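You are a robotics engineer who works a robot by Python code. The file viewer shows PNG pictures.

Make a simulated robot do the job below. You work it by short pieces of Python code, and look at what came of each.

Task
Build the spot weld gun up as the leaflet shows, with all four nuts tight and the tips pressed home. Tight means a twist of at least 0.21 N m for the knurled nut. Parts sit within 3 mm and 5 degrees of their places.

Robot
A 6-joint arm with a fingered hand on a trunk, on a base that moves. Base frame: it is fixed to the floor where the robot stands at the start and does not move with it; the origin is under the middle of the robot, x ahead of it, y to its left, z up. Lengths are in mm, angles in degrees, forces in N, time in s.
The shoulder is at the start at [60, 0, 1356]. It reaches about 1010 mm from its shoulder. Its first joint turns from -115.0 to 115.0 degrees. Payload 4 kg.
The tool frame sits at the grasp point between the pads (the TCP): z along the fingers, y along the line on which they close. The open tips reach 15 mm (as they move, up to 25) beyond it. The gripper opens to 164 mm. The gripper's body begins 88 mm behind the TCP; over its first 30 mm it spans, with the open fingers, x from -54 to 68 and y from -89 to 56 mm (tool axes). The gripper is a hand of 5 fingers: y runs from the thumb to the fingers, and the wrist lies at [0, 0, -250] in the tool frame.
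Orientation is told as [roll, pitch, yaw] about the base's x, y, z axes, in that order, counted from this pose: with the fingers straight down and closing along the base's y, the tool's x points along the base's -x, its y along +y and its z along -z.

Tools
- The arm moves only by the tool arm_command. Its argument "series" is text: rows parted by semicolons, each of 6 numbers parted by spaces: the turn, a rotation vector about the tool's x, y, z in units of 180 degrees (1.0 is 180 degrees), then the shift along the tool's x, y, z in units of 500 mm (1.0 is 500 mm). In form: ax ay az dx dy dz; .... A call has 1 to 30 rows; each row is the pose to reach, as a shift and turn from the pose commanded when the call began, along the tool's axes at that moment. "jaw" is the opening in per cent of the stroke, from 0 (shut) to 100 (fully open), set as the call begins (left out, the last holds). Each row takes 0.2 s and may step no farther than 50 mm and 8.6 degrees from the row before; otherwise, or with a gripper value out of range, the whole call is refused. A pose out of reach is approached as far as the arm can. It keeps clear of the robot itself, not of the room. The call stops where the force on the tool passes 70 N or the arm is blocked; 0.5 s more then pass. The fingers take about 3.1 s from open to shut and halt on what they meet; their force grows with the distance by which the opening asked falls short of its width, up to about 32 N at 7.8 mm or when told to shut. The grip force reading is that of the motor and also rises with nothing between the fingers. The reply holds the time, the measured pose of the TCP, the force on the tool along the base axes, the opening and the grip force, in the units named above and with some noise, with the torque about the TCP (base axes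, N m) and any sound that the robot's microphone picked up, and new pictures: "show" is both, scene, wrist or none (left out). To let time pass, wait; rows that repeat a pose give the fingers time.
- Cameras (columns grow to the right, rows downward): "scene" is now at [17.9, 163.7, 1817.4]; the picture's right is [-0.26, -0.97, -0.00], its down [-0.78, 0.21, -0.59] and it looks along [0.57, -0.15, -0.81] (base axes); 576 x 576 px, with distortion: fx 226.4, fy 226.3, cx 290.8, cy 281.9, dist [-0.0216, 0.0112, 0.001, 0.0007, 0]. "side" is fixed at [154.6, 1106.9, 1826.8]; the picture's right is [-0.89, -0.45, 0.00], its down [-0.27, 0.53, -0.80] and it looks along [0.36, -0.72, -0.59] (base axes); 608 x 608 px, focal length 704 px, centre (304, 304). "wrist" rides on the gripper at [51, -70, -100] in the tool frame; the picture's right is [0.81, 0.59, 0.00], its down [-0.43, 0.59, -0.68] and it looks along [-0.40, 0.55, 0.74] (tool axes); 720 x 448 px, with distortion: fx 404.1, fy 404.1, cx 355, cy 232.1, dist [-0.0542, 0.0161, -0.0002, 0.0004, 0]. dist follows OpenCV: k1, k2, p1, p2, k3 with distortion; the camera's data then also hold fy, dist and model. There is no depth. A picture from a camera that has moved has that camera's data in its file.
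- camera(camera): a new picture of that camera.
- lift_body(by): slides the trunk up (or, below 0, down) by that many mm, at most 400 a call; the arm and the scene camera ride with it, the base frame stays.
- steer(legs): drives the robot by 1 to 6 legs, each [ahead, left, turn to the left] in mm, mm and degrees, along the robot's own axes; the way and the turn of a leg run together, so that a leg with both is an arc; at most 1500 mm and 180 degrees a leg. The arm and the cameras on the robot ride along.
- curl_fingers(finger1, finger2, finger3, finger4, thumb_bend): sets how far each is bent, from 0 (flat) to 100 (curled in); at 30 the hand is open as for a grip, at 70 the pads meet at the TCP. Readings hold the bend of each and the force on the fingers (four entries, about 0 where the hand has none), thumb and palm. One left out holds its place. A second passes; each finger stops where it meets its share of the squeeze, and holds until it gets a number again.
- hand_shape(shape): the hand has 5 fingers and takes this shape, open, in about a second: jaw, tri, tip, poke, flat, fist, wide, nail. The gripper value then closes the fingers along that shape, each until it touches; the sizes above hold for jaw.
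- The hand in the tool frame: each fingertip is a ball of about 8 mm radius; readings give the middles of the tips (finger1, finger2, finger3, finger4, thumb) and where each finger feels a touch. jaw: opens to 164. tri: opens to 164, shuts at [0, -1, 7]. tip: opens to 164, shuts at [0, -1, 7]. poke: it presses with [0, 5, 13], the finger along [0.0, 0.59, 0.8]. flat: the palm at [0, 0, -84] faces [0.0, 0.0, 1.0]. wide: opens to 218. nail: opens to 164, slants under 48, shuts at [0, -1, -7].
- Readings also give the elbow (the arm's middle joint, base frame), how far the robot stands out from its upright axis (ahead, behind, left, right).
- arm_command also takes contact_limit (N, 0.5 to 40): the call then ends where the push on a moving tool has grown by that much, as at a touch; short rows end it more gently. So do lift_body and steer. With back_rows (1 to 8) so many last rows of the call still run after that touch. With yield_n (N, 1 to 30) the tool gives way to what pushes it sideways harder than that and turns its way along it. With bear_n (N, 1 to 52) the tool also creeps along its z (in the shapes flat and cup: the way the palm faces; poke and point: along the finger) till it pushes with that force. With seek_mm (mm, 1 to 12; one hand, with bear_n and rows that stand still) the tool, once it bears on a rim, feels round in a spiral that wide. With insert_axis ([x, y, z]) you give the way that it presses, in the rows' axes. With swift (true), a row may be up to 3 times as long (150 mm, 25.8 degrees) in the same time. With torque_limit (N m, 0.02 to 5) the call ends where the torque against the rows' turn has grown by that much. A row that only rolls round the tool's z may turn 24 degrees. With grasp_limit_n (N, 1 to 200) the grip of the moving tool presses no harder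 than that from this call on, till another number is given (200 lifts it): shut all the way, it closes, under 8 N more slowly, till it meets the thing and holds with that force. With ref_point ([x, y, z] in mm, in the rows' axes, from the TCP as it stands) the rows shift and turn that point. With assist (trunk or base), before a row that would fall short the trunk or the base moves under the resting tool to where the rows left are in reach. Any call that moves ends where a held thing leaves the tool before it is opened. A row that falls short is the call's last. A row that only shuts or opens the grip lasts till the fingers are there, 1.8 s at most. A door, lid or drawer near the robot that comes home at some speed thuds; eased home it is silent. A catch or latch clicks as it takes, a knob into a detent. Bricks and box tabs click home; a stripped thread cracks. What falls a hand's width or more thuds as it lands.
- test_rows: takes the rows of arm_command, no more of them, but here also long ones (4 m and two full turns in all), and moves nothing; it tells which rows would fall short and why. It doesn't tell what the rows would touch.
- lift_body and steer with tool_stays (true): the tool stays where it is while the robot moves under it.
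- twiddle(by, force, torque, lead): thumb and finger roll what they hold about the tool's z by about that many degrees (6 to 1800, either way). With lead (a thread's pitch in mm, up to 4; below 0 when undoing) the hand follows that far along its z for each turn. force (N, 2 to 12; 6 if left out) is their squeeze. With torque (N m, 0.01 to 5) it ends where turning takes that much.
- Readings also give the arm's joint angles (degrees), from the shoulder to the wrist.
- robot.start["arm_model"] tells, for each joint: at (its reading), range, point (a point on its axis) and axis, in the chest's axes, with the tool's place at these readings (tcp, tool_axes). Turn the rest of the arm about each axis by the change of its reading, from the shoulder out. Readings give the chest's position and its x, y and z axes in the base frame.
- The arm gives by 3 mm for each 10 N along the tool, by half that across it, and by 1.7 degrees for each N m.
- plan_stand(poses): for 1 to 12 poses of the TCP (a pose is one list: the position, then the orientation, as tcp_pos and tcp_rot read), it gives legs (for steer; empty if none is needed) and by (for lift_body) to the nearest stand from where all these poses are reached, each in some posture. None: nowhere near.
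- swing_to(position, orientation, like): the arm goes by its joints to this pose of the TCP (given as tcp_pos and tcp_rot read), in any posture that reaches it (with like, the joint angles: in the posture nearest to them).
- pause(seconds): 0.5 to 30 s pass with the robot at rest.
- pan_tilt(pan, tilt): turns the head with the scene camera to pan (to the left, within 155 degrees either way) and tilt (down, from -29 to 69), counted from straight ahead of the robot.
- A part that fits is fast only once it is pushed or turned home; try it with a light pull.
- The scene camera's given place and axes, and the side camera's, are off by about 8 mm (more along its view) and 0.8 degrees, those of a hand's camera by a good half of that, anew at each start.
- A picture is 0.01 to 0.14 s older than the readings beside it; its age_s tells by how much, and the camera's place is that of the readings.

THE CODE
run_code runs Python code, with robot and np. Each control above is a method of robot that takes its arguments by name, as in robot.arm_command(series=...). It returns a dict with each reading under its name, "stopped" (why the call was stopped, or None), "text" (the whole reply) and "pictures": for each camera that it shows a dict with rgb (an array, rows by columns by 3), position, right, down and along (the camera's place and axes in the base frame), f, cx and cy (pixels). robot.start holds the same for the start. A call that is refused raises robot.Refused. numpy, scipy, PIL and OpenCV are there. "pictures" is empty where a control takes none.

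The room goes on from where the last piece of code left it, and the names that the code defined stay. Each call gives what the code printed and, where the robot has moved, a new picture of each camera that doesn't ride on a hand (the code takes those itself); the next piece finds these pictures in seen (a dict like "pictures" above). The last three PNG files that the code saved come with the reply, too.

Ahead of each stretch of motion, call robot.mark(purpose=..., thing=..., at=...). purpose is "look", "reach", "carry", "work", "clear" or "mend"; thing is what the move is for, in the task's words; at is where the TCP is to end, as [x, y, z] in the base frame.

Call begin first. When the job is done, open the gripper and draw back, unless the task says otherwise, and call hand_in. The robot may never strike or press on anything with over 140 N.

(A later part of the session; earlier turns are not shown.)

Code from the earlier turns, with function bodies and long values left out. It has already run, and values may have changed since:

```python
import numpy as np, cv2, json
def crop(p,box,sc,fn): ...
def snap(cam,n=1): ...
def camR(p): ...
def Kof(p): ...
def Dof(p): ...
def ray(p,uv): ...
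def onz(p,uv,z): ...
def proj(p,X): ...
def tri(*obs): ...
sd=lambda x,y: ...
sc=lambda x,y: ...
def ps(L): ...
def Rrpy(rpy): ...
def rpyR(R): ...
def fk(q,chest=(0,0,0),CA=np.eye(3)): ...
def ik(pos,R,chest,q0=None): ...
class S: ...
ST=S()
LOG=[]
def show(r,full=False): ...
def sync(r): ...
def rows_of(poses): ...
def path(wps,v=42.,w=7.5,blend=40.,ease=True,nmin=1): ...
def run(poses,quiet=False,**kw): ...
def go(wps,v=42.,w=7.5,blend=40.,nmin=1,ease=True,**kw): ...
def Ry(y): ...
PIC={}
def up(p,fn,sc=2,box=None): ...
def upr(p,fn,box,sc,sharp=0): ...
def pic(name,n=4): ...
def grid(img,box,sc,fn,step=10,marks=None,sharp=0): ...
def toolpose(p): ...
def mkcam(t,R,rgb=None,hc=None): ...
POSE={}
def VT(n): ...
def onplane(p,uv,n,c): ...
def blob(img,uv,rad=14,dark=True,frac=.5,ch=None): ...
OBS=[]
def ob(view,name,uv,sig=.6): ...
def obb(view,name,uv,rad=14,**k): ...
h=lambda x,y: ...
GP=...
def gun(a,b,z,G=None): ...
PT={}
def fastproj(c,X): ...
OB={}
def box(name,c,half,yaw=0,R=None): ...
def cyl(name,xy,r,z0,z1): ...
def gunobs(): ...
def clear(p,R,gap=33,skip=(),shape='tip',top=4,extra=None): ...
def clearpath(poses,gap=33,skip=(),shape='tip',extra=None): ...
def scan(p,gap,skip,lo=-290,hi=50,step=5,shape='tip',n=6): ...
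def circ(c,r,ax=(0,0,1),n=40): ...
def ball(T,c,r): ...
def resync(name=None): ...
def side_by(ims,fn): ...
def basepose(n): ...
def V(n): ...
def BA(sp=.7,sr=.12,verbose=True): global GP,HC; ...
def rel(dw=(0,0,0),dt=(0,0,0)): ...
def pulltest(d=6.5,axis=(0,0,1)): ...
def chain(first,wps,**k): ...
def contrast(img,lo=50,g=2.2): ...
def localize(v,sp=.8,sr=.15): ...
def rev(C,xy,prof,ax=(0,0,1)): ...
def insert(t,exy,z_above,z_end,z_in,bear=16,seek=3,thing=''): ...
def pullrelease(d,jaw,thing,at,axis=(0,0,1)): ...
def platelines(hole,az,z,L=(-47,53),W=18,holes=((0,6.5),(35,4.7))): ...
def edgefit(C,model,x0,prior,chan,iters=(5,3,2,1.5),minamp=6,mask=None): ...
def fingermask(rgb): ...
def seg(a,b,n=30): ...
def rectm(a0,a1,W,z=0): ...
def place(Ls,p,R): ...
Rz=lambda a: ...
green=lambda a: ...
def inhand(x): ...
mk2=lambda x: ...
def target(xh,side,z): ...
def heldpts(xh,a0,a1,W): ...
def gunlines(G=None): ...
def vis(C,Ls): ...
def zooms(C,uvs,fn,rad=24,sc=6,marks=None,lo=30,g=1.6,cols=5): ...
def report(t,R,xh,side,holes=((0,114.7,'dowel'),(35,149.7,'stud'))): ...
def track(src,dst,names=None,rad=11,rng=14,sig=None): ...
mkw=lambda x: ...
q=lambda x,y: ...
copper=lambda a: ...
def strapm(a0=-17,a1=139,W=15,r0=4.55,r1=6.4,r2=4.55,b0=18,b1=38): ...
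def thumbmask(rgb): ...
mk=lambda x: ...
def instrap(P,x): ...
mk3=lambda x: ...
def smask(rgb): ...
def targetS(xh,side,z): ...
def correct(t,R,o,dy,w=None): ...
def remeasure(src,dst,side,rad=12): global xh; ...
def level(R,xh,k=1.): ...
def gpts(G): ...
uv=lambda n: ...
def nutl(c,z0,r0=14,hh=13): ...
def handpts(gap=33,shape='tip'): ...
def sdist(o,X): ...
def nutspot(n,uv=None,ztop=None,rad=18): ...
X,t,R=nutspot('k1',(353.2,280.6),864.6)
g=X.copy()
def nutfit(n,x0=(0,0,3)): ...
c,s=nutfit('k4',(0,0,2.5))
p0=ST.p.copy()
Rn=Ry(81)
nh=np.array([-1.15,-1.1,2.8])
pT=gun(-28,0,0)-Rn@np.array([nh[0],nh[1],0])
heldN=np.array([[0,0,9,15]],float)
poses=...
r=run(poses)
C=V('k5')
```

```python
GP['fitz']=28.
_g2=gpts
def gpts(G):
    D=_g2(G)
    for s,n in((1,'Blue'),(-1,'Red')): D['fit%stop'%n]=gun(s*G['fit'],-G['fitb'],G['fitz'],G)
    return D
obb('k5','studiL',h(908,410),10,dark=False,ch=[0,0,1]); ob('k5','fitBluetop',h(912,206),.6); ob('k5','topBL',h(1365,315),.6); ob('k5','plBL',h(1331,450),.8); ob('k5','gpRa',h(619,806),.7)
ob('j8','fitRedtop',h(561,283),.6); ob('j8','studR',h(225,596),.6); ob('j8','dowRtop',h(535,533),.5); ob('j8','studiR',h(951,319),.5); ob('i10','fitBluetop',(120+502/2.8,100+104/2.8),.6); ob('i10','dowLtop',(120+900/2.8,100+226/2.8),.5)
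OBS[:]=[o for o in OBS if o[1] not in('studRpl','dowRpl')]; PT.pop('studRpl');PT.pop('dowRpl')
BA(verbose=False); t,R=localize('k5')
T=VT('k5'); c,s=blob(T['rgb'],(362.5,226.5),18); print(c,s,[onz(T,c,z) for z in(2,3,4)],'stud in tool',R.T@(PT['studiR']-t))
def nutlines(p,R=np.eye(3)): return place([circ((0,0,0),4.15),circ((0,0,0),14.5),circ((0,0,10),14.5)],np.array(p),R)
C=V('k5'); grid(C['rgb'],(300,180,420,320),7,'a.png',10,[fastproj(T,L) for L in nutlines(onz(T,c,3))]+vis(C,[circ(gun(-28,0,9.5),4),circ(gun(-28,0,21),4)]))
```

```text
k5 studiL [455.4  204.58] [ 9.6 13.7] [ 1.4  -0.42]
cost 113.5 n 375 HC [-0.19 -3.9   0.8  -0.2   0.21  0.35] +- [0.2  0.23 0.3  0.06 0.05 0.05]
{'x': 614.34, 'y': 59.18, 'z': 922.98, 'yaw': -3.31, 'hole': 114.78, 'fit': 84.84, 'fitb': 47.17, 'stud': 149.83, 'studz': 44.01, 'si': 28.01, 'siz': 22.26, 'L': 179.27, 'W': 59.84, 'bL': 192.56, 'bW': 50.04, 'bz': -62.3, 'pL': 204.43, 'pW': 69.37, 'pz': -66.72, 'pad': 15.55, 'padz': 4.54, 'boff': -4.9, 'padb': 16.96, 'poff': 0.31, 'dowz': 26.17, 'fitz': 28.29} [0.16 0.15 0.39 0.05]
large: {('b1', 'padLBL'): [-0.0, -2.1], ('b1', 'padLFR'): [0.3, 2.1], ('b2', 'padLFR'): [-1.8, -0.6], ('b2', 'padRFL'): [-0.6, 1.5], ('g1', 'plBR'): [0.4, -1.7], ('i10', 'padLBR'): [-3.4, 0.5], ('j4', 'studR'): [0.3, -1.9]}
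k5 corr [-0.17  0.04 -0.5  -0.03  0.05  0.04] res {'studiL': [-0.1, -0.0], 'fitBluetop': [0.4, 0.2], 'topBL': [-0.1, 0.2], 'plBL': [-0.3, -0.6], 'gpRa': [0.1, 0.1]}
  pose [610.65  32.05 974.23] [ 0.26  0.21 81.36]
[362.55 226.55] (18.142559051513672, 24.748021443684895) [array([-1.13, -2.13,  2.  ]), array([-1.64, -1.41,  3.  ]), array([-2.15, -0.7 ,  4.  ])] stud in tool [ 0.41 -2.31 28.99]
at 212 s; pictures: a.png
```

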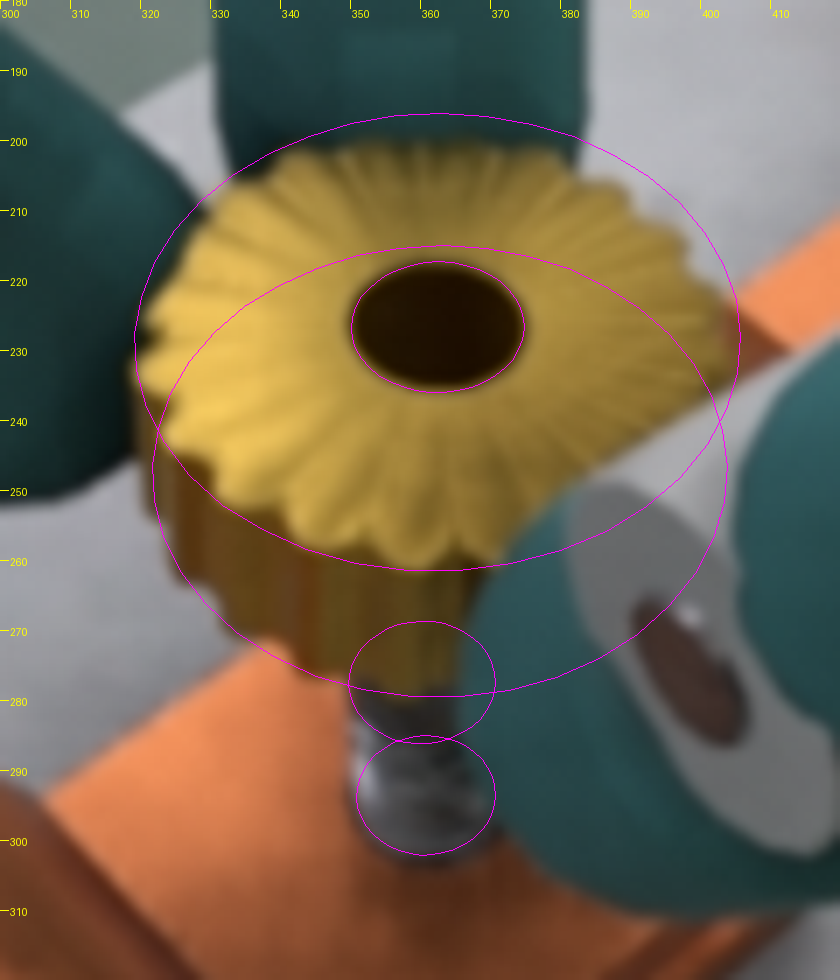

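```python
ST.p=t.copy()
b=rel(dt=(1.6,-1.2,0))
r=run([(b+[0,0,-z],ST.R) for z in (3,7,10,11.5,12.7,13.9,15.1,16.3,17.5,19,20.5)],contact_limit=2.5); pic('k6')
track('k5','k6',rad=10); t,R=localize('k6')
T=VT('k6'); c,s=blob(T['rgb'],(362.5,226.5),18); print(c,s,[onz(T,c,z) for z in(2,3,4)],'stud in tool',R.T@(PT['studiR']-t))
C=V('k6'); grid(C['rgb'],(280,160,440,320),6,'a.png',10)
```

```text
t 214.4 pos [611.3, 29.7, 955.8] rot [0.2, 0.1, 81.2] F [-2.0, -0.4, 0.2] T [-0.01, -0.01, -0.02] gap 19.9 gf 10.2 ff [0.0, 4.6, 8.0, 0.1, 10.3, 0.0] | stopped: stopped in row 11: the force on the tool changed by as much as was asked; the commanded pose now lies on the row's line, as far along as the tool got
    {'touch': [None, [6.8, 9.9, 7.1], [-9.3, 11.6, 7.4], None, [-1.4, -13.9, 7.7]], "joints allow a turn about the tool's z of": [330.0, -10.0], 'stopped in row 11': "the force on the tool changed by as much as was asked; the commanded pose now lies on the row's line, as far along as the tool got"}
lost studiL 0.77
k6 corr [ 0.09  0.3   0.01  0.02  0.02 -0.04] res {'fitBluetop': [0.0, 0.1], 'topBL': [0.4, 0.3], 'plBL': [-0.5, -0.8], 'gpRa': [-0.1, -0.1]}
  pose [611.79  29.69 956.16] [ 0.17  0.11 81.24]
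[360.97 225.79] (18.666661580403645, 24.70129648844401) [array([-0.91, -1.54,  2.  ]), array([-1.41, -0.83,  3.  ]), array([-1.92, -0.11,  4.  ])] stud in tool [-1.68 -0.72 10.92]
at 214 s; pictures: scene, side, a.png
```

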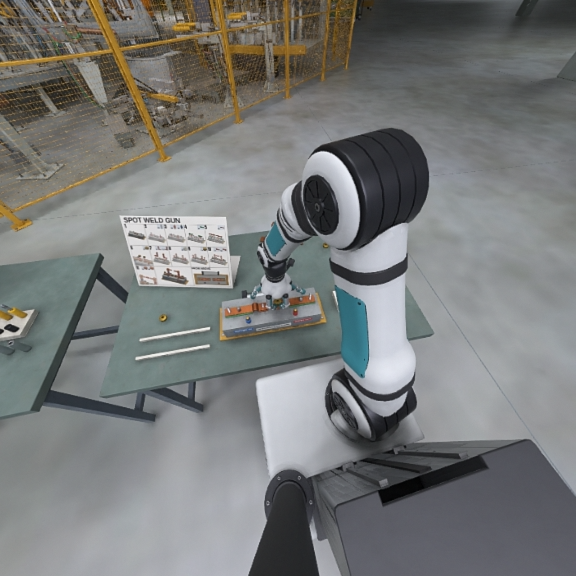

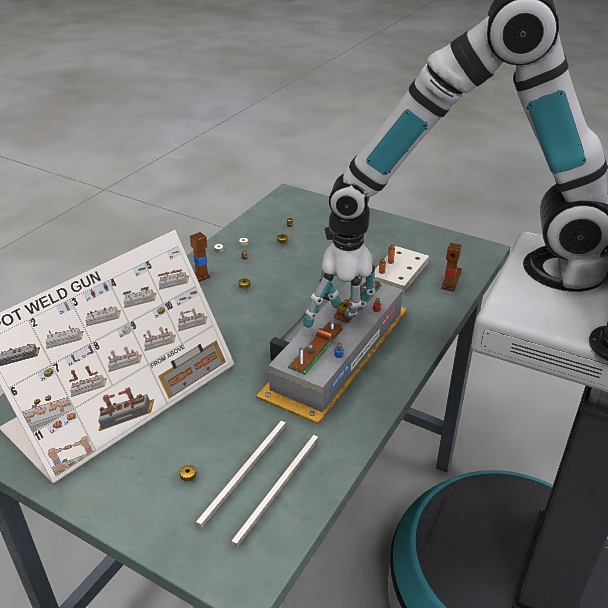

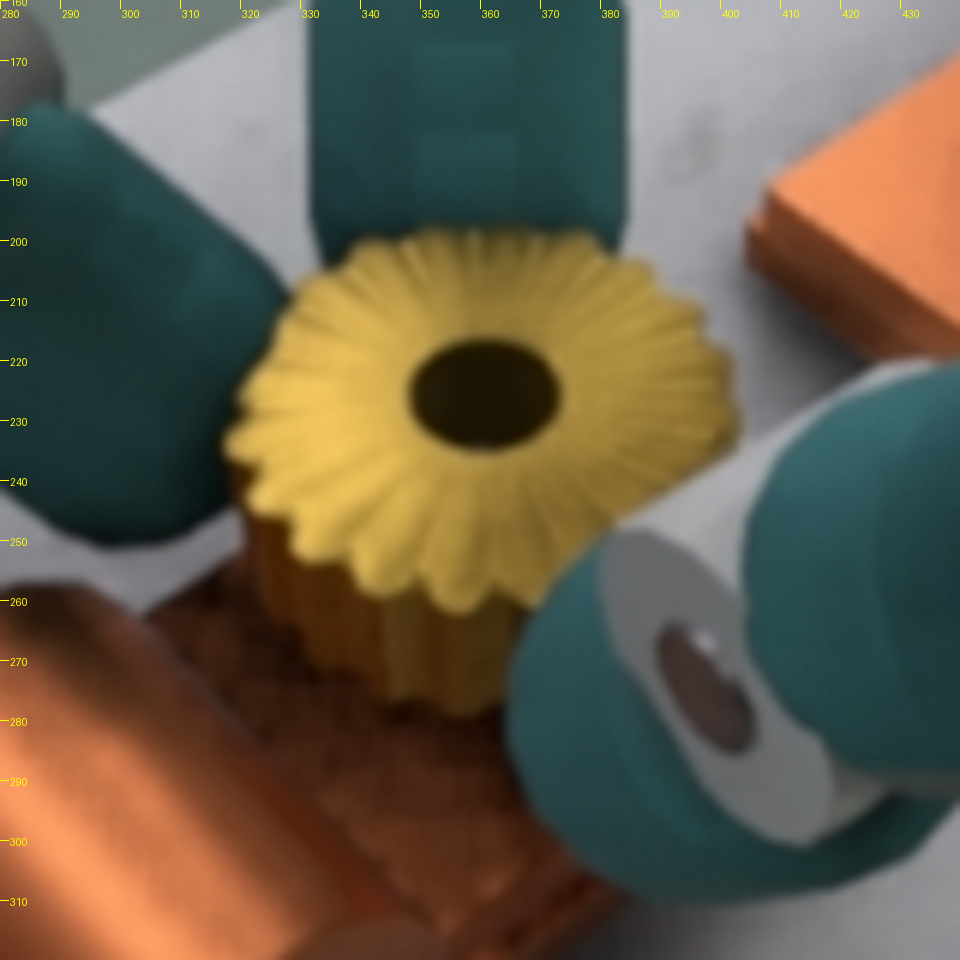

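```python
robot.mark(purpose='work',thing='knurled nut',at=gun(-28,0,26).tolist())
ST.p=t.copy(); Rn=ST.R.copy()
b=rel(dt=(-.9,.2,0))
r=run([(b,ST.R)]*5,bear_n=2); pic('k7')
def nutstate(src,dst,stud,rad=10):
    track(src,dst,rad=rad); t,R=localize(dst); C=V(dst); S_=PT[stud]
    c,s=blob(C['rgb'],fastproj(VT(dst),R.T@(np.array([S_[0],S_[1],t[2]-3])-t))[0],18)
    zs=np.arange(t[2]-15,t[2]+10,.05); U=fastproj(C,np.array([[S_[0],S_[1],z] for z in zs])); i=np.linalg.norm(U-c,axis=1).argmin()
    print('nut top z',zs[i].round(2),'over gun',(zs[i]-GP['z']).round(2),'px off',(c-U[i]),'in tool',R.T@(np.array([S_[0],S_[1],zs[i]])-t)); return t,R,zs[i]
t,R,z0=nutstate('k6','k7','studiR')
r=robot.twiddle(by=360,force=6,torque=.1,lead=1.25); print(r['text']); sync(r); pic('k8')
t,R,z1=nutstate('k7','k8','studiR')
grid(V('k8')['rgb'],(0,0,720,448),2,'a.png',50)
```

```text
t 215.9 pos [611.1, 29.9, 955.4] rot [0.1, 0.1, 81.2] F [1.2, -2.0, 1.3] T [0.0, 0.0, -0.05] gap 20.7 gf 11.3 ff [0.0, 5.8, 9.0, 0.1, 13.4, 0.0] | stopped: None
    {'mean force': [-0.14, -1.14, 1.19], 'touch': [None, [6.7, 8.3, 5.6], [-9.2, 10.5, 6.6], None, [-0.9, -14.2, 7.1]], "joints allow a turn about the tool's z of": [330.0, -10.0]}
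k7 corr [ 0.03  0.43  0.01  0.01  0.02 -0.05] res {'fitBluetop': [0.1, 0.2], 'topBL': [0.3, 0.2], 'plBL': [-0.4, -0.6], 'gpRa': [-0.1, -0.2]}
  pose [611.52  30.02 955.78] [ 0.1   0.11 81.22]
nut top z 952.93 over gun 29.95 px off [-0.13 -0.04] in tool [-1.38 -1.01  2.85]
t: 243.1
tcp_pos: [612.9, 30.3, 957.6]
tcp_rot: [0.0, 0.0, 141.8]
ft_force: [0.3, 0.0, 1.2]
mean force: [-0.65, 0.3, 0.25]
torque: [-0.02, -0.01, 0.02]
finger_gap: 29.2
gripper_force: 0.1
shape: tip
bend: [27.0, 63.0, 63.0, 26.0, 63.0]
finger forces: [0.0, 1.0, 0.0, 0.0, 0.1, 0.0]
fingertips: [[89.0, -29.0, 4.7], [13.5, 18.9, 7.6], [-12.3, 17.9, 7.0], [-89.9, -29.2, 4.5], [0.3, -23.7, 7.0]]
touch: [-, [10.8, 22.6, 13.3], -, -, -]
joint angles: [-15.3, 18.6, 0.0, 128.5, 0.2, 32.8, 143.4]
elbow: [367.9, -38.6, 1525.1]
trunk travel left (down, up): [-733.0, 257.0]
robot x, y, heading: [161.4, -77.5, 0.0]
stands out: [562.0, 343.0, 318.0, 319.0]
chest position: [165.6, -75.9, 1204.2]
chest axes: [[1.0, 0.0001, -0.0011], [-0.0001, 1.0, -0.0013], [0.0011, 0.0013, 1.0]]
head pan, tilt: [-14.9, 53.9]
fingers rolled: 360.0
strokes: 5
lost fitBluetop 0.84
lost topBL 0.0
lost plBL 0.0
lost gpRa 0.6
Traceback (most recent call last):
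  File "code92", line 7, in nutstate
    track(src,dst,rad=rad); t,R=localize(dst); C=V(dst); S_=PT[stud]
                                ~~~~~~~~^^^^^
  File "code31", line 7, in localize
    s=least_squares(f,np.zeros(6),loss='soft_l1',f_scale=2); POSE[v]=ps(s.x)
  File "code31", line 6, in f
    def f(x): return np.r_[((fastproj(mkcam(*ps(x)),X)-U)/sg).ravel(),x[:3]/sp,x[3:]/sr]
                             ~~~~~~~~^^^^^^^^^^^^^^^^^
  File "code14", line 44, in fastproj
    Y=(np.atleast_2d(X)-c['position'])@np.array([c['right'],c['down'],c['along']]).T; x=Y[:,0]/Y[:,2];y=Y[:,1]/Y[:,2];r2=x*x+y*y;k1,k2,p1,p2,k3=Dof(c)
       ~~~~~~~~~~~~~~~~^~~~~~~~~~~~~~
ValueError: operands could not be broadcast together with shapes (1,0) (3,)
at 243 s; pictures: scene, side
```

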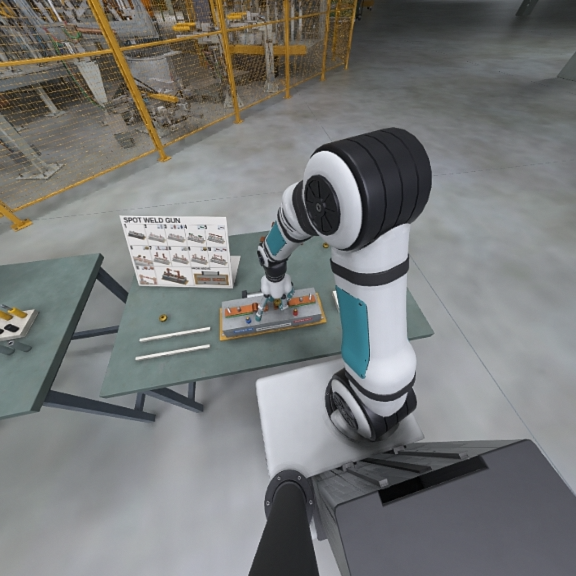

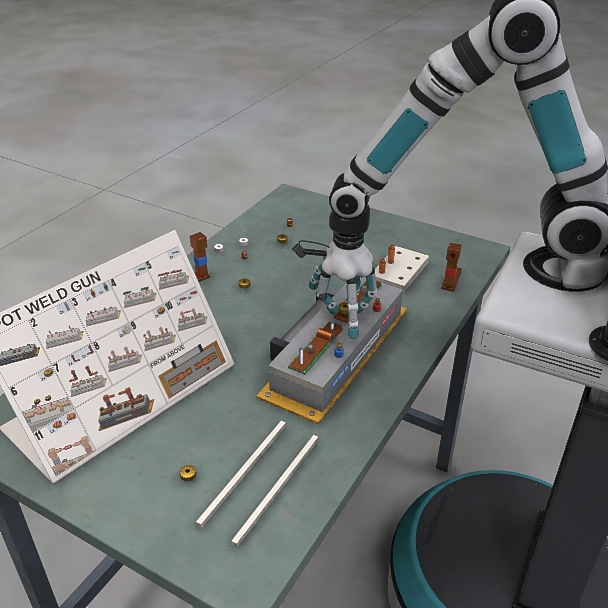

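```python
from PIL import Image
import inspect
Image.fromarray(PIC['k8']['rgb']).save('k8.png')
r=robot.camera(camera='side'); Image.fromarray(r['pictures']['side']['rgb']).save('side_now.png')
print(r['text'])
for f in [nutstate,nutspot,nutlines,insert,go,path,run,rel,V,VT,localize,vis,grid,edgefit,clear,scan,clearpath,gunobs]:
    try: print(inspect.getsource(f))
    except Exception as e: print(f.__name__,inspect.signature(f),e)
```

```text
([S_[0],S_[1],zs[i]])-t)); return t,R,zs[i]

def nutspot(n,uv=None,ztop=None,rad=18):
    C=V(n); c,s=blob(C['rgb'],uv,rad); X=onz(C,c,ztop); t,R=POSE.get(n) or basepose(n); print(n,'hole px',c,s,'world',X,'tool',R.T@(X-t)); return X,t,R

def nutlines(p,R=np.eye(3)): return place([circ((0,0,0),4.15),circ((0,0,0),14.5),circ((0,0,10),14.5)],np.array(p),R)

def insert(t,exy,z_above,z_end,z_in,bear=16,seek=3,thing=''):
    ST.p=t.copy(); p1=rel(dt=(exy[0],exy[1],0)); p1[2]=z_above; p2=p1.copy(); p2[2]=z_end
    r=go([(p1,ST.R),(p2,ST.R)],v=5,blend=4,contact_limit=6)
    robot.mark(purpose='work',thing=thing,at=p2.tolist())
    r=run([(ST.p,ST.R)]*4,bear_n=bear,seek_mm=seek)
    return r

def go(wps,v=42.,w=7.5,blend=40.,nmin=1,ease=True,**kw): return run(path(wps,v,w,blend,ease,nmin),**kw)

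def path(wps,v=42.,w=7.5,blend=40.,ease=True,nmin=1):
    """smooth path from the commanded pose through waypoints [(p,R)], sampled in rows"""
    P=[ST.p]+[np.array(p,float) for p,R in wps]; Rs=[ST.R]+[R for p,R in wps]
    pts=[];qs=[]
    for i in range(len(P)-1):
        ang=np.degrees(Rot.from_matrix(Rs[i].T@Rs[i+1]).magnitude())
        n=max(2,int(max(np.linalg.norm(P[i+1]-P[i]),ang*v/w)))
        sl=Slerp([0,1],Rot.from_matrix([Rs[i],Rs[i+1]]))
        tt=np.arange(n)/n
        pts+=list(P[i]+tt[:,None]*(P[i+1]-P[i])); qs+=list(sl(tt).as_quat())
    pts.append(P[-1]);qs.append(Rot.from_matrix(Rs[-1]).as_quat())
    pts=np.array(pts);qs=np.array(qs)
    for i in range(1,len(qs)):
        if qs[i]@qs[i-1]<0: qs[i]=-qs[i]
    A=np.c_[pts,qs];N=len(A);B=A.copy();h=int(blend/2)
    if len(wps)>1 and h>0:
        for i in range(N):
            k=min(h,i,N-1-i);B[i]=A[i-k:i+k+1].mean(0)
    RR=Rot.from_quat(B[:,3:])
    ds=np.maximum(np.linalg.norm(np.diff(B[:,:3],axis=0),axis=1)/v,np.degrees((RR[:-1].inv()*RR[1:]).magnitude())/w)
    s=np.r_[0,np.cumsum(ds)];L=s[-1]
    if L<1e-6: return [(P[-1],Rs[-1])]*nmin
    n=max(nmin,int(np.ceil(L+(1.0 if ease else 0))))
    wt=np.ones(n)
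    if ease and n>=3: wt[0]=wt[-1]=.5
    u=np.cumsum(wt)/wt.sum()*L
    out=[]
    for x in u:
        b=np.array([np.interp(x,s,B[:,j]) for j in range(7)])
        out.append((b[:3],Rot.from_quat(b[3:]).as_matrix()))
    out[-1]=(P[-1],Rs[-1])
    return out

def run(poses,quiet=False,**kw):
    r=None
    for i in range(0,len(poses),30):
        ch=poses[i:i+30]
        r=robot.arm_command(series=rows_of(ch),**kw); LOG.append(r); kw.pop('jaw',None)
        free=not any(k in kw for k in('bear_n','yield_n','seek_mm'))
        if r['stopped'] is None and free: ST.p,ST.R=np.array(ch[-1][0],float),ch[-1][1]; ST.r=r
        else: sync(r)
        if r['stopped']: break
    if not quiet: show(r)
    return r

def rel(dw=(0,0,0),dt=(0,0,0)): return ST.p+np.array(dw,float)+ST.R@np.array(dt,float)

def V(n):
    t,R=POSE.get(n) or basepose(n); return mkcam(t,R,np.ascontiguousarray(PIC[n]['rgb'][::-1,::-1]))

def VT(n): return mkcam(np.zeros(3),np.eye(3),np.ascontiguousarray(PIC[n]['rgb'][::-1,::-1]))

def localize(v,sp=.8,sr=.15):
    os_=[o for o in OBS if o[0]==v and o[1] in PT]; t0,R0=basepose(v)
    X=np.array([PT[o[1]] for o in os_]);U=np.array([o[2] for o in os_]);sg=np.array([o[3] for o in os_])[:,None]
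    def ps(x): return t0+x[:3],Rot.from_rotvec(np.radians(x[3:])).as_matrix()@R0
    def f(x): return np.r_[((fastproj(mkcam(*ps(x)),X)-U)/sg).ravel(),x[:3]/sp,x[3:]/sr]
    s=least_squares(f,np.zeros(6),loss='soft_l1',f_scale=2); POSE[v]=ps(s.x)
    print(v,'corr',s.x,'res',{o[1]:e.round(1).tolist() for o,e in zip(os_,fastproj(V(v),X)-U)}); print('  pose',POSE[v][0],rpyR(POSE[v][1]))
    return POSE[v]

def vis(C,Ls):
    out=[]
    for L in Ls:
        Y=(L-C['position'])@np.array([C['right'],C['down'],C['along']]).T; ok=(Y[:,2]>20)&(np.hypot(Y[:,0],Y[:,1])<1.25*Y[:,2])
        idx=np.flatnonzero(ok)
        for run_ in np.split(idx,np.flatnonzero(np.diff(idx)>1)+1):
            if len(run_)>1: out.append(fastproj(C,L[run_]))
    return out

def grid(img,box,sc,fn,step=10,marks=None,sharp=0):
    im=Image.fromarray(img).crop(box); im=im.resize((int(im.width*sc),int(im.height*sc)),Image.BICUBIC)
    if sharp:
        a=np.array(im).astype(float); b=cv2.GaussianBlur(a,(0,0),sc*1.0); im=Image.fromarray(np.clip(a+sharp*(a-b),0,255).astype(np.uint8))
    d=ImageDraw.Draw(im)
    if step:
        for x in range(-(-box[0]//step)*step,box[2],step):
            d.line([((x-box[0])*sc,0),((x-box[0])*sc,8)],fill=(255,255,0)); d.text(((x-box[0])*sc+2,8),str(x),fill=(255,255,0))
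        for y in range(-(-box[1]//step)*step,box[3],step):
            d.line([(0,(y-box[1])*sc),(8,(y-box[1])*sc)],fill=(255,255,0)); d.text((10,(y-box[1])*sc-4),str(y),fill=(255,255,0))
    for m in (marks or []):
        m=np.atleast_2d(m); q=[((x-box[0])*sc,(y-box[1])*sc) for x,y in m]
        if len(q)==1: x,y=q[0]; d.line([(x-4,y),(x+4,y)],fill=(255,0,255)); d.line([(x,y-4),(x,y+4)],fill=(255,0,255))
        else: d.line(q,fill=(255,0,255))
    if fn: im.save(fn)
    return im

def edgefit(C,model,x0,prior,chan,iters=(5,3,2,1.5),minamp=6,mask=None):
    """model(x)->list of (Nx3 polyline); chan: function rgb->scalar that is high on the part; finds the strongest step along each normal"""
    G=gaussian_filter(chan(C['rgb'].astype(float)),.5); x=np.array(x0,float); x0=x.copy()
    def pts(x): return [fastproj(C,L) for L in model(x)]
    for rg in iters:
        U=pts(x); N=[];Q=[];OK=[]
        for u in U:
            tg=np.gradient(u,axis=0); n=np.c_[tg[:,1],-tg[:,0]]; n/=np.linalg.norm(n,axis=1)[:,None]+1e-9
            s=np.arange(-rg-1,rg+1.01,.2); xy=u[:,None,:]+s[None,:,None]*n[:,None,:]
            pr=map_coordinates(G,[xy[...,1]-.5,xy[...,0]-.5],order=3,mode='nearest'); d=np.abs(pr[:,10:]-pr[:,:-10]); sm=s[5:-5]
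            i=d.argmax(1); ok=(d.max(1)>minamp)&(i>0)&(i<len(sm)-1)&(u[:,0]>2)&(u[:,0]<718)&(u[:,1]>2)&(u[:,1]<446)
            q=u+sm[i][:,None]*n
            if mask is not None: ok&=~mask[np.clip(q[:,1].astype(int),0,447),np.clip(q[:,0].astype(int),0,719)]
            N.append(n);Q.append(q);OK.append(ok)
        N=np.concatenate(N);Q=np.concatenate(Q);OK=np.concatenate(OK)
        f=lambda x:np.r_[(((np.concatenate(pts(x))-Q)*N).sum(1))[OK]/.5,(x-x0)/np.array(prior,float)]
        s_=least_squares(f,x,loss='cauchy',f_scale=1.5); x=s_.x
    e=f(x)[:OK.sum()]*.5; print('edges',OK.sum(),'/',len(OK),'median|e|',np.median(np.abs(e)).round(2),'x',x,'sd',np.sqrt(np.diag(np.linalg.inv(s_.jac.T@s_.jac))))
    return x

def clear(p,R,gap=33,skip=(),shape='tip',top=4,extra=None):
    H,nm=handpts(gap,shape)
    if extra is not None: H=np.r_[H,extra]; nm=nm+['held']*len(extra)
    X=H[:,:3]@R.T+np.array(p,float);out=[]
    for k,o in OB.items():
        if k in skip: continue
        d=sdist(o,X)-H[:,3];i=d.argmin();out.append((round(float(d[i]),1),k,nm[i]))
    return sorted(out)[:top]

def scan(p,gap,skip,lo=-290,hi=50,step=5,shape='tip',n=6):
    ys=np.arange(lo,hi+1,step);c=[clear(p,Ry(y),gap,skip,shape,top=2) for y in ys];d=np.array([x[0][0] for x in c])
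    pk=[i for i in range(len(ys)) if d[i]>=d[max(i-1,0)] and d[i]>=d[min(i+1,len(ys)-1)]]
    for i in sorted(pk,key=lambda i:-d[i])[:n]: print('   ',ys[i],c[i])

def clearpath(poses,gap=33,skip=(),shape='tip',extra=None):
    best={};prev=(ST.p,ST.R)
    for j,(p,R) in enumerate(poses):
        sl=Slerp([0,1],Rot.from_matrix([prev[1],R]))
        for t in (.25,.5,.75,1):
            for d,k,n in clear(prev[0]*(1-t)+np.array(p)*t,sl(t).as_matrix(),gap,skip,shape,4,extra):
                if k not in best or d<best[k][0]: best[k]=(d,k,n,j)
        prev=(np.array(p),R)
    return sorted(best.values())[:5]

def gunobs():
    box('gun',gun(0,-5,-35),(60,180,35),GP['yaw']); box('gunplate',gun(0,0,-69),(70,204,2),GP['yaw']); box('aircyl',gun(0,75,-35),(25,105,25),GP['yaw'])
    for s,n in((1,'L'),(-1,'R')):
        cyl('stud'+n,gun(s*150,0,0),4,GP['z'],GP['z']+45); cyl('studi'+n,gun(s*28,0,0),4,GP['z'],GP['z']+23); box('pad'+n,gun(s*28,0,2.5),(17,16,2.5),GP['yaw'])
at 243 s; pictures: k8.png, side_now.png
```

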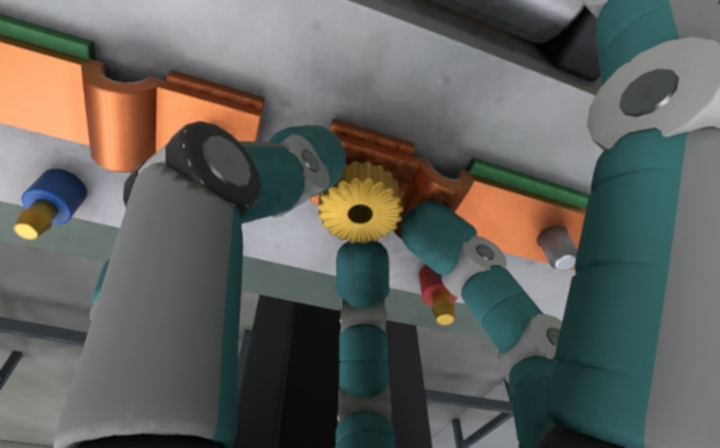

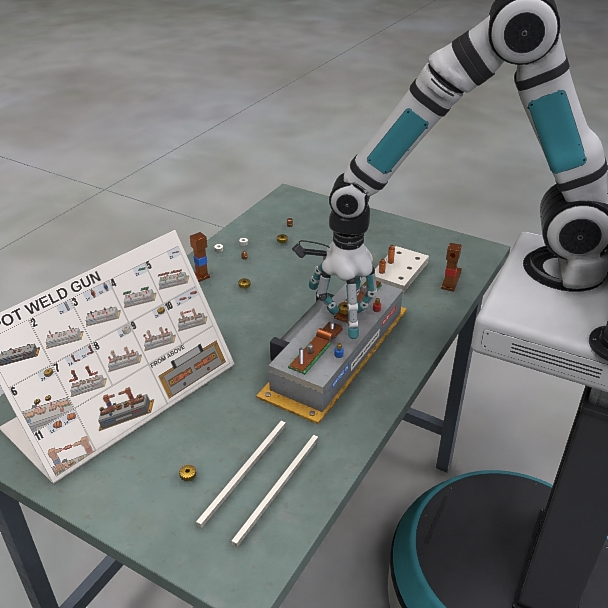

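```python
C=V('k8'); print(basepose('k8'))
st=PT['studiR']; print(st, {k:np.round(v,1).tolist() for k,v in PT.items()})
L=gunlines()+nutlines([st[0],st[1],952.93-10])
grid(C['rgb'],(0,0,720,448),2,'a.png',step=40,marks=vis(C,L))
grid(C['rgb'],(290,170,430,350),6,'b.png',step=20,marks=vis(C,nutlines([st[0],st[1],952.93-10])))
print(LOG[-1]['text'])
print(ST.r['text'])
```

```text
(array([612.72,  29.83, 957.62]), array([[ 0.79, -0.62,  0.  ],
       [-0.62, -0.79,  0.  ],
       [-0.  , -0.  , -1.  ]]))
[612.72  31.22 945.24] {'holeL': [621.0, 173.8, 923.0], 'studL': [623.0, 208.8, 967.0], 'studiL': [616.0, 87.1, 945.2], 'holeBlue': [572.1, 146.6, 923.0], 'topBL': [679.5, 235.0, 923.0], 'boltBL': [675.7, 248.5, 860.7], 'plBL': [695.7, 259.2, 856.3], 'padLBL': [633.8, 101.7, 927.5], 'padLBR': [632.0, 70.6, 927.5], 'topFL': [560.0, 241.9, 923.0], 'boltFL': [575.8, 254.3, 860.7], 'plFL': [557.2, 267.3, 856.3], 'padLFL': [599.9, 103.6, 927.5], 'padLFR': [598.1, 72.6, 927.5], 'holeR': [607.7, -55.4, 923.0], 'studR': [605.7, -90.4, 967.0], 'studiR': [612.7, 31.2, 945.2], 'holeRed': [562.4, -22.8, 923.0], 'topBR': [658.8, -123.0, 923.0], 'boltBR': [653.5, -136.0, 860.7], 'plBR': [672.1, -148.9, 856.3], 'padRBL': [630.6, 45.8, 927.5], 'padRBR': [628.8, 14.7, 927.5], 'topFR': [539.4, -116.1, 923.0], 'boltFR': [553.6, -130.2, 860.7], 'plFR': [533.6, -140.9, 856.3], 'padRFL': [596.7, 47.7, 927.5], 'padRFR': [594.9, 16.7, 927.5], 's1a': [632.1, 328.5, 865.9], 's2a': [635.8, 393.4, 866.0], 'g1big': [850.3, -177.2, 855.0], 'bush2': [1014.0, -220.1, 861.2], 'armRs': [483.5, -338.1, 857.4], 'armRcorner': [501.3, -354.0, 857.8], 'dow1top': [582.0, -229.6, 895.1], 'holderBL': [654.0, -208.5, 870.8], 'shStop': [632.0, -232.2, 907.0], 'dow2top': [579.0, -279.3, 895.5], 'nutC': [911.4, -55.1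, 864.1], 'holderBR': [644.5, -357.7, 872.3], 'dow1base': [582.4, -229.5, 871.4], 'dow2base': [579.3, -279.3, 871.7], 'fitRtop': [626.0, -332.0, 899.9], 'armRb': [479.6, -303.1, 857.5], 'g1small': [816.3, -184.6, 854.7], 'g2small': [789.1, -287.0, 855.2], 'shLtop': [629.3, -282.7, 918.9], 'g2big': [818.6, -305.9, 855.2], 'nutD': [927.9, -274.4, 864.5], 'bush1': [1054.5, -163.9, 861.4], 'nutA': [472.1, 249.3, 864.7], 'studiLbase': [616.0, 87.1, 927.5], 'studLbase': [623.0, 208.8, 923.0], 'studiRbase': [612.7, 31.2, 927.5], 'studRbase': [605.7, -90.4, 923.0], 'dowLtop': [621.0, 173.8, 949.2], 'dowRtop': [607.7, -55.4, 949.2], 'nutB': [703.4, 480.6, 865.3], 'gpRa': [630.0, -10.6, 929.7], 'fitBluetop': [572.1, 146.6, 951.3], 'fitRedtop': [562.4, -22.8, 951.3]}
t: 215.9
tcp_pos: [611.1, 29.9, 955.4]
tcp_rot: [0.1, 0.1, 81.2]
ft_force: [1.2, -2.0, 1.3]
mean force: [-0.14, -1.14, 1.19]
torque: [0.0, 0.0, -0.05]
finger_gap: 20.7
gripper_force: 11.3
shape: tip
bend: [21.0, 66.0, 64.0, 27.0, 65.0]
finger forces: [0.0, 5.8, 9.0, 0.1, 13.4, 0.0]
fingertips: [[94.5, -30.8, 3.2], [10.0, 14.0, 6.3], [-10.3, 15.3, 6.6], [-88.6, -29.5, 4.6], [0.5, -19.4, 6.1]]
touch: [-, [6.7, 8.3, 5.6], [-9.2, 10.5, 6.6], -, [-0.9, -14.2, 7.1]]
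joint angles: [-15.4, 18.9, 0.0, 128.5, -0.1, 32.7, -155.8]
elbow: [369.0, -38.5, 1526.7]
joints allow a turn about the tool's z of: [330.0, -10.0]
trunk travel left (down, up): [-733.0, 257.0]
robot x, y, heading: [161.5, -77.5, 0.0]
stands out: [536.0, 343.0, 318.0, 319.0]
chest position: [165.6, -76.2, 1204.2]
chest axes: [[1.0, 0.0001, -0.0011], [-0.0001, 1.0, -0.001], [0.0011, 0.001, 1.0]]
head pan, tilt: [-14.9, 53.9]
t: 243.1
tcp_pos: [612.9, 30.3, 957.6]
tcp_rot: [0.0, 0.0, 141.8]
ft_force: [0.3, 0.0, 1.2]
mean force: [-0.65, 0.3, 0.25]
torque: [-0.02, -0.01, 0.02]
finger_gap: 29.2
gripper_force: 0.1
shape: tip
bend: [27.0, 63.0, 63.0, 26.0, 63.0]
finger forces: [0.0, 1.0, 0.0, 0.0, 0.1, 0.0]
fingertips: [[89.0, -29.0, 4.7], [13.5, 18.9, 7.6], [-12.3, 17.9, 7.0], [-89.9, -29.2, 4.5], [0.3, -23.7, 7.0]]
touch: [-, [10.8, 22.6, 13.3], -, -, -]
joint angles: [-15.3, 18.6, 0.0, 128.5, 0.2, 32.8, 143.4]
elbow: [367.9, -38.6, 1525.1]
trunk travel left (down, up): [-733.0, 257.0]
robot x, y, heading: [161.4, -77.5, 0.0]
stands out: [562.0, 343.0, 318.0, 319.0]
chest position: [165.6, -75.9, 1204.2]
chest axes: [[1.0, 0.0001, -0.0011], [-0.0001, 1.0, -0.0013], [0.0011, 0.0013, 1.0]]
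head pan, tilt: [-14.9, 53.9]
fingers rolled: 360.0
strokes: 5
at 243 s; pictures: a.png, b.png
```

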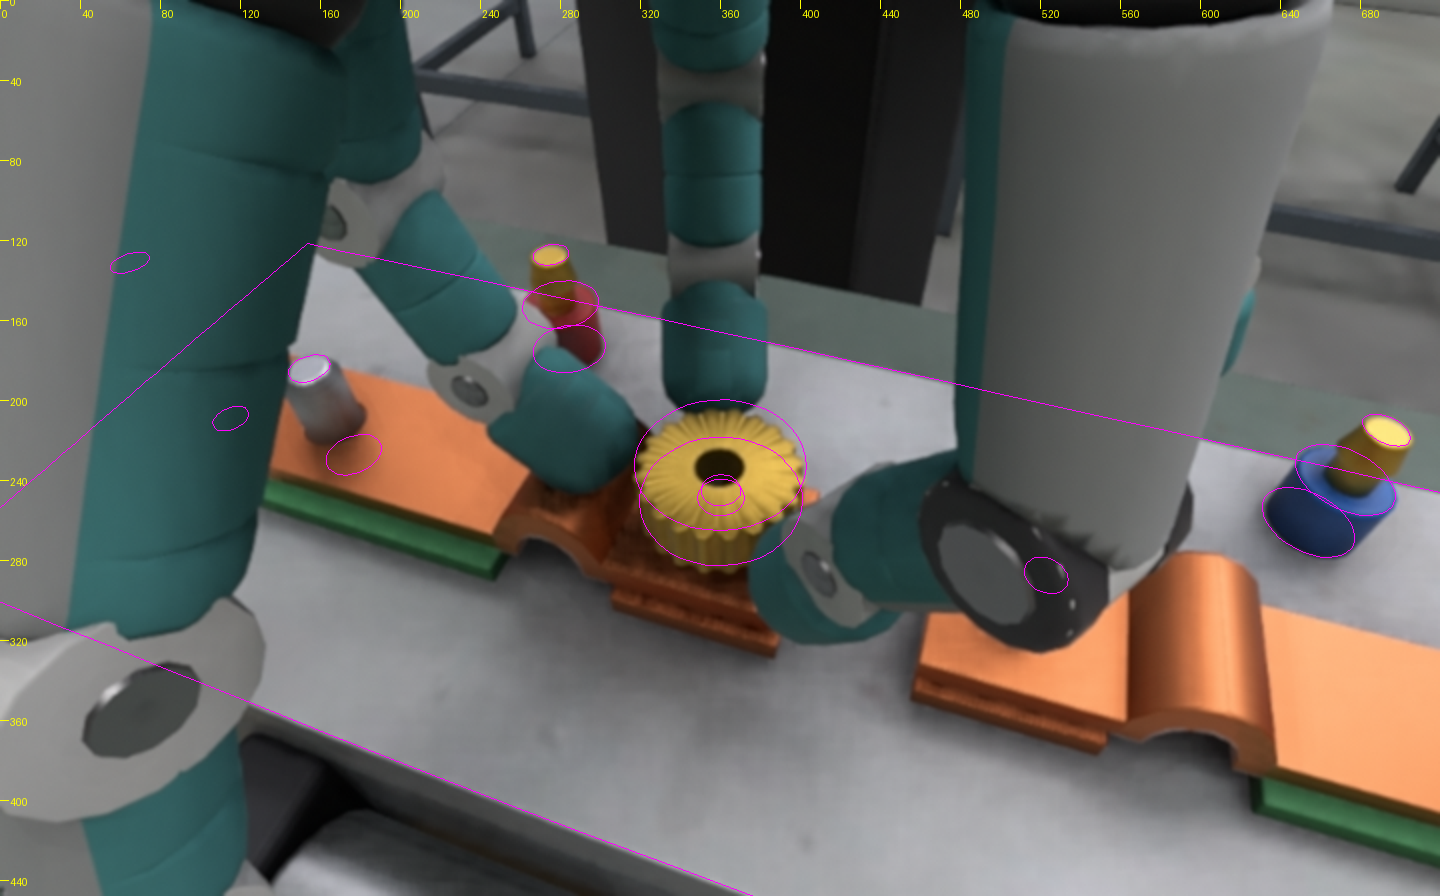

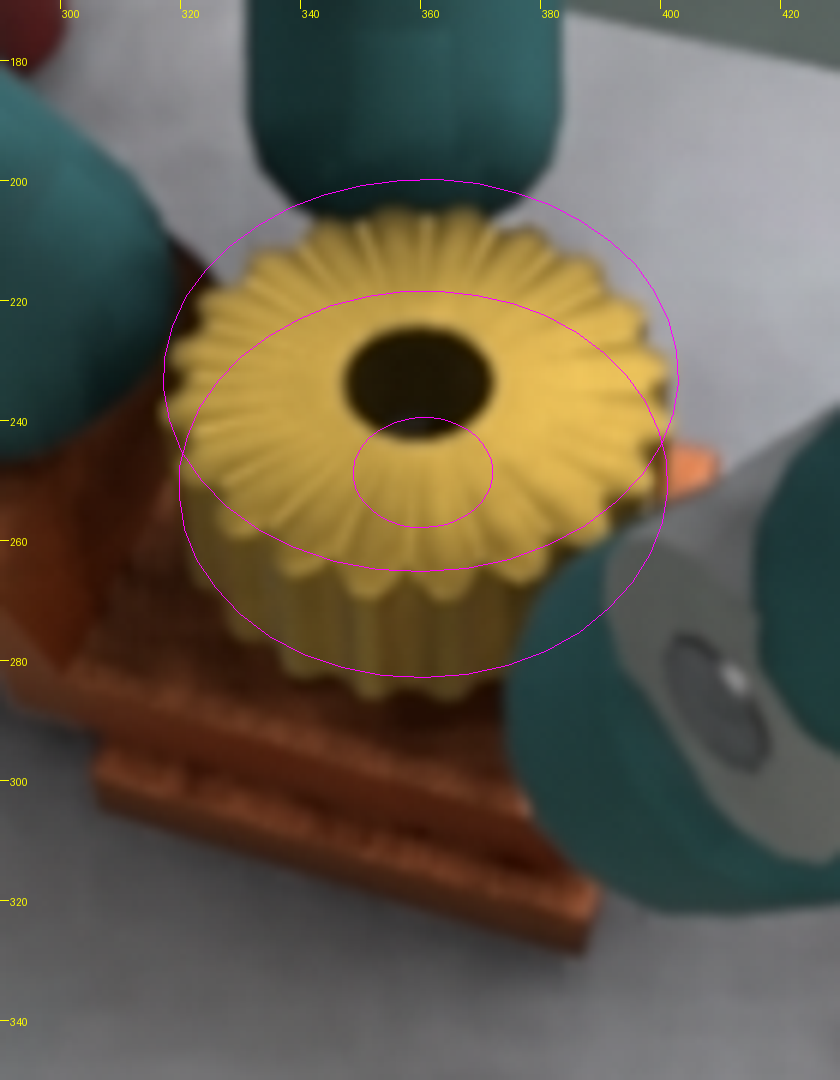

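```python
C=V('k8')
for nm,uv,rad in [('fitBluetop',(693,215),14),('fitRedtop',(275,127),11),('dowRtop',(155,184),12)]:
    try:
        c,s=blob(C['rgb'],uv,rad); print(nm,c,s,fastproj(C,PT[nm][None])[0])
    except Exception as e: print(nm,e)
ims=[grid(C['rgb'],(u-25,v-25,u+25,v+25),10,None,step=5) for u,v in[(693,215),(275,127),(155,184)]]
W=Image.new('RGB',(1500,500)); [W.paste(im,(500*i,0)) for i,im in enumerate(ims)]; W.save('a.png')
```

```text
fitBluetop [694.36 216.26] (12.887009938557943, 23.557594299316406) [694.03 214.31]
fitRedtop [274.7  128.06] (10.02879269917806, 16.70746358235677) [275.25 126.61]
dowRtop [155.25 181.22] (20.66928482055664, 25.059656778971355) [154.34 183.79]
at 243 s; pictures: a.png
```

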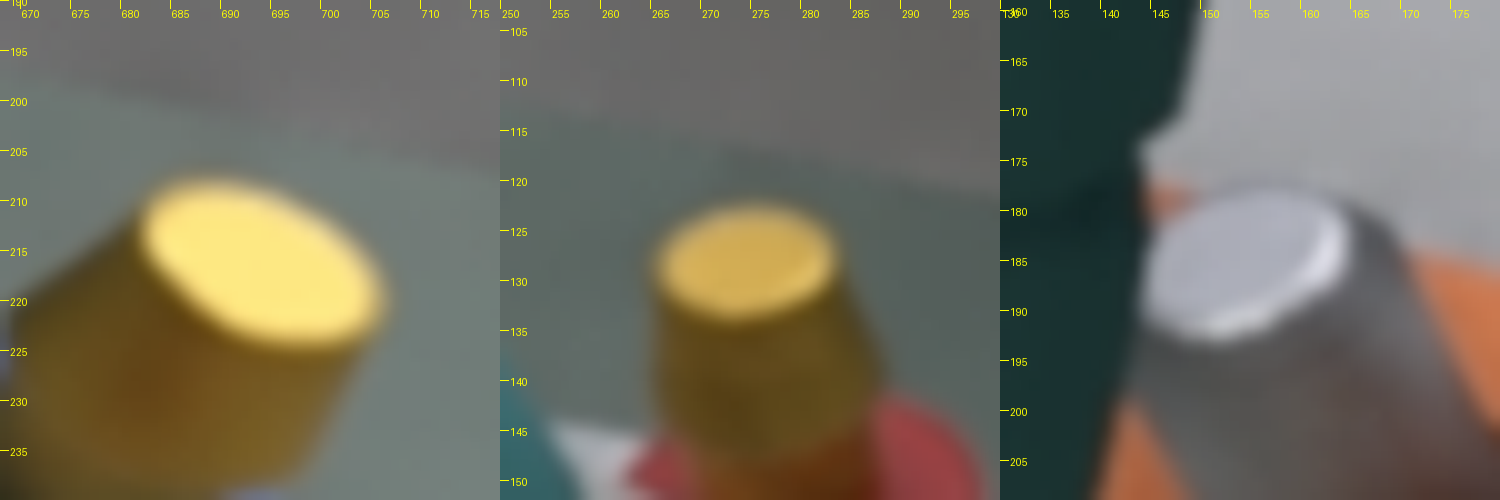

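```python
ob('k8','fitBluetop',(694.36,216.26),.3); ob('k8','fitRedtop',(274.7,128.06),.3); ob('k8','dowRtop',(154.2,185.3),.5)
def nutz(dst,stud,guess=None):
    t,R=POSE.get(dst) or basepose(dst); C=V(dst); S_=PT[stud]
    c,s=blob(C['rgb'],fastproj(C,np.array([[S_[0],S_[1],guess or t[2]-3]]))[0],18)
    zs=np.arange(t[2]-15,t[2]+10,.05); U=fastproj(C,np.array([[S_[0],S_[1],z] for z in zs])); i=np.linalg.norm(U-c,axis=1).argmin()
    print('nut top z',zs[i].round(2),'over gun',(zs[i]-GP['z']).round(2),'px off',(c-U[i]),'size',s,'in tool',R.T@(np.array([S_[0],S_[1],zs[i]])-t)); return zs[i]
localize('k8'); nutz('k8','studiR',952.9)
ks=[k for k in PIC if k.startswith('k')]; print(ks)
a=grid(V('k7')['rgb'],(280,150,440,330),5,None,step=20); b=grid(V('k8')['rgb'],(280,150,440,330),5,None,step=20)
W=Image.new('RGB',(1600,900)); W.paste(a,(0,0)); W.paste(b,(800,0)); W.save('a.png')
```

```text
k8 corr [-0.65 -0.02  0.3  -0.03  0.    0.04] res {'fitBluetop': [-0.0, -0.0], 'fitRedtop': [0.2, -0.0], 'dowRtop': [-0.4, 0.1]}
  pose [612.07  29.81 957.92] [ -0.01   0.   141.85]
nut top z 952.12 over gun 29.14 px off [-0.06  0.03] size (18.54049555460612, 24.36536153157552) in tool [-0.36 -1.51  5.8 ]
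['k1', 'k2', 'k3', 'k4', 'k5', 'k6', 'k7', 'k8']
at 243 s; pictures: a.png
```

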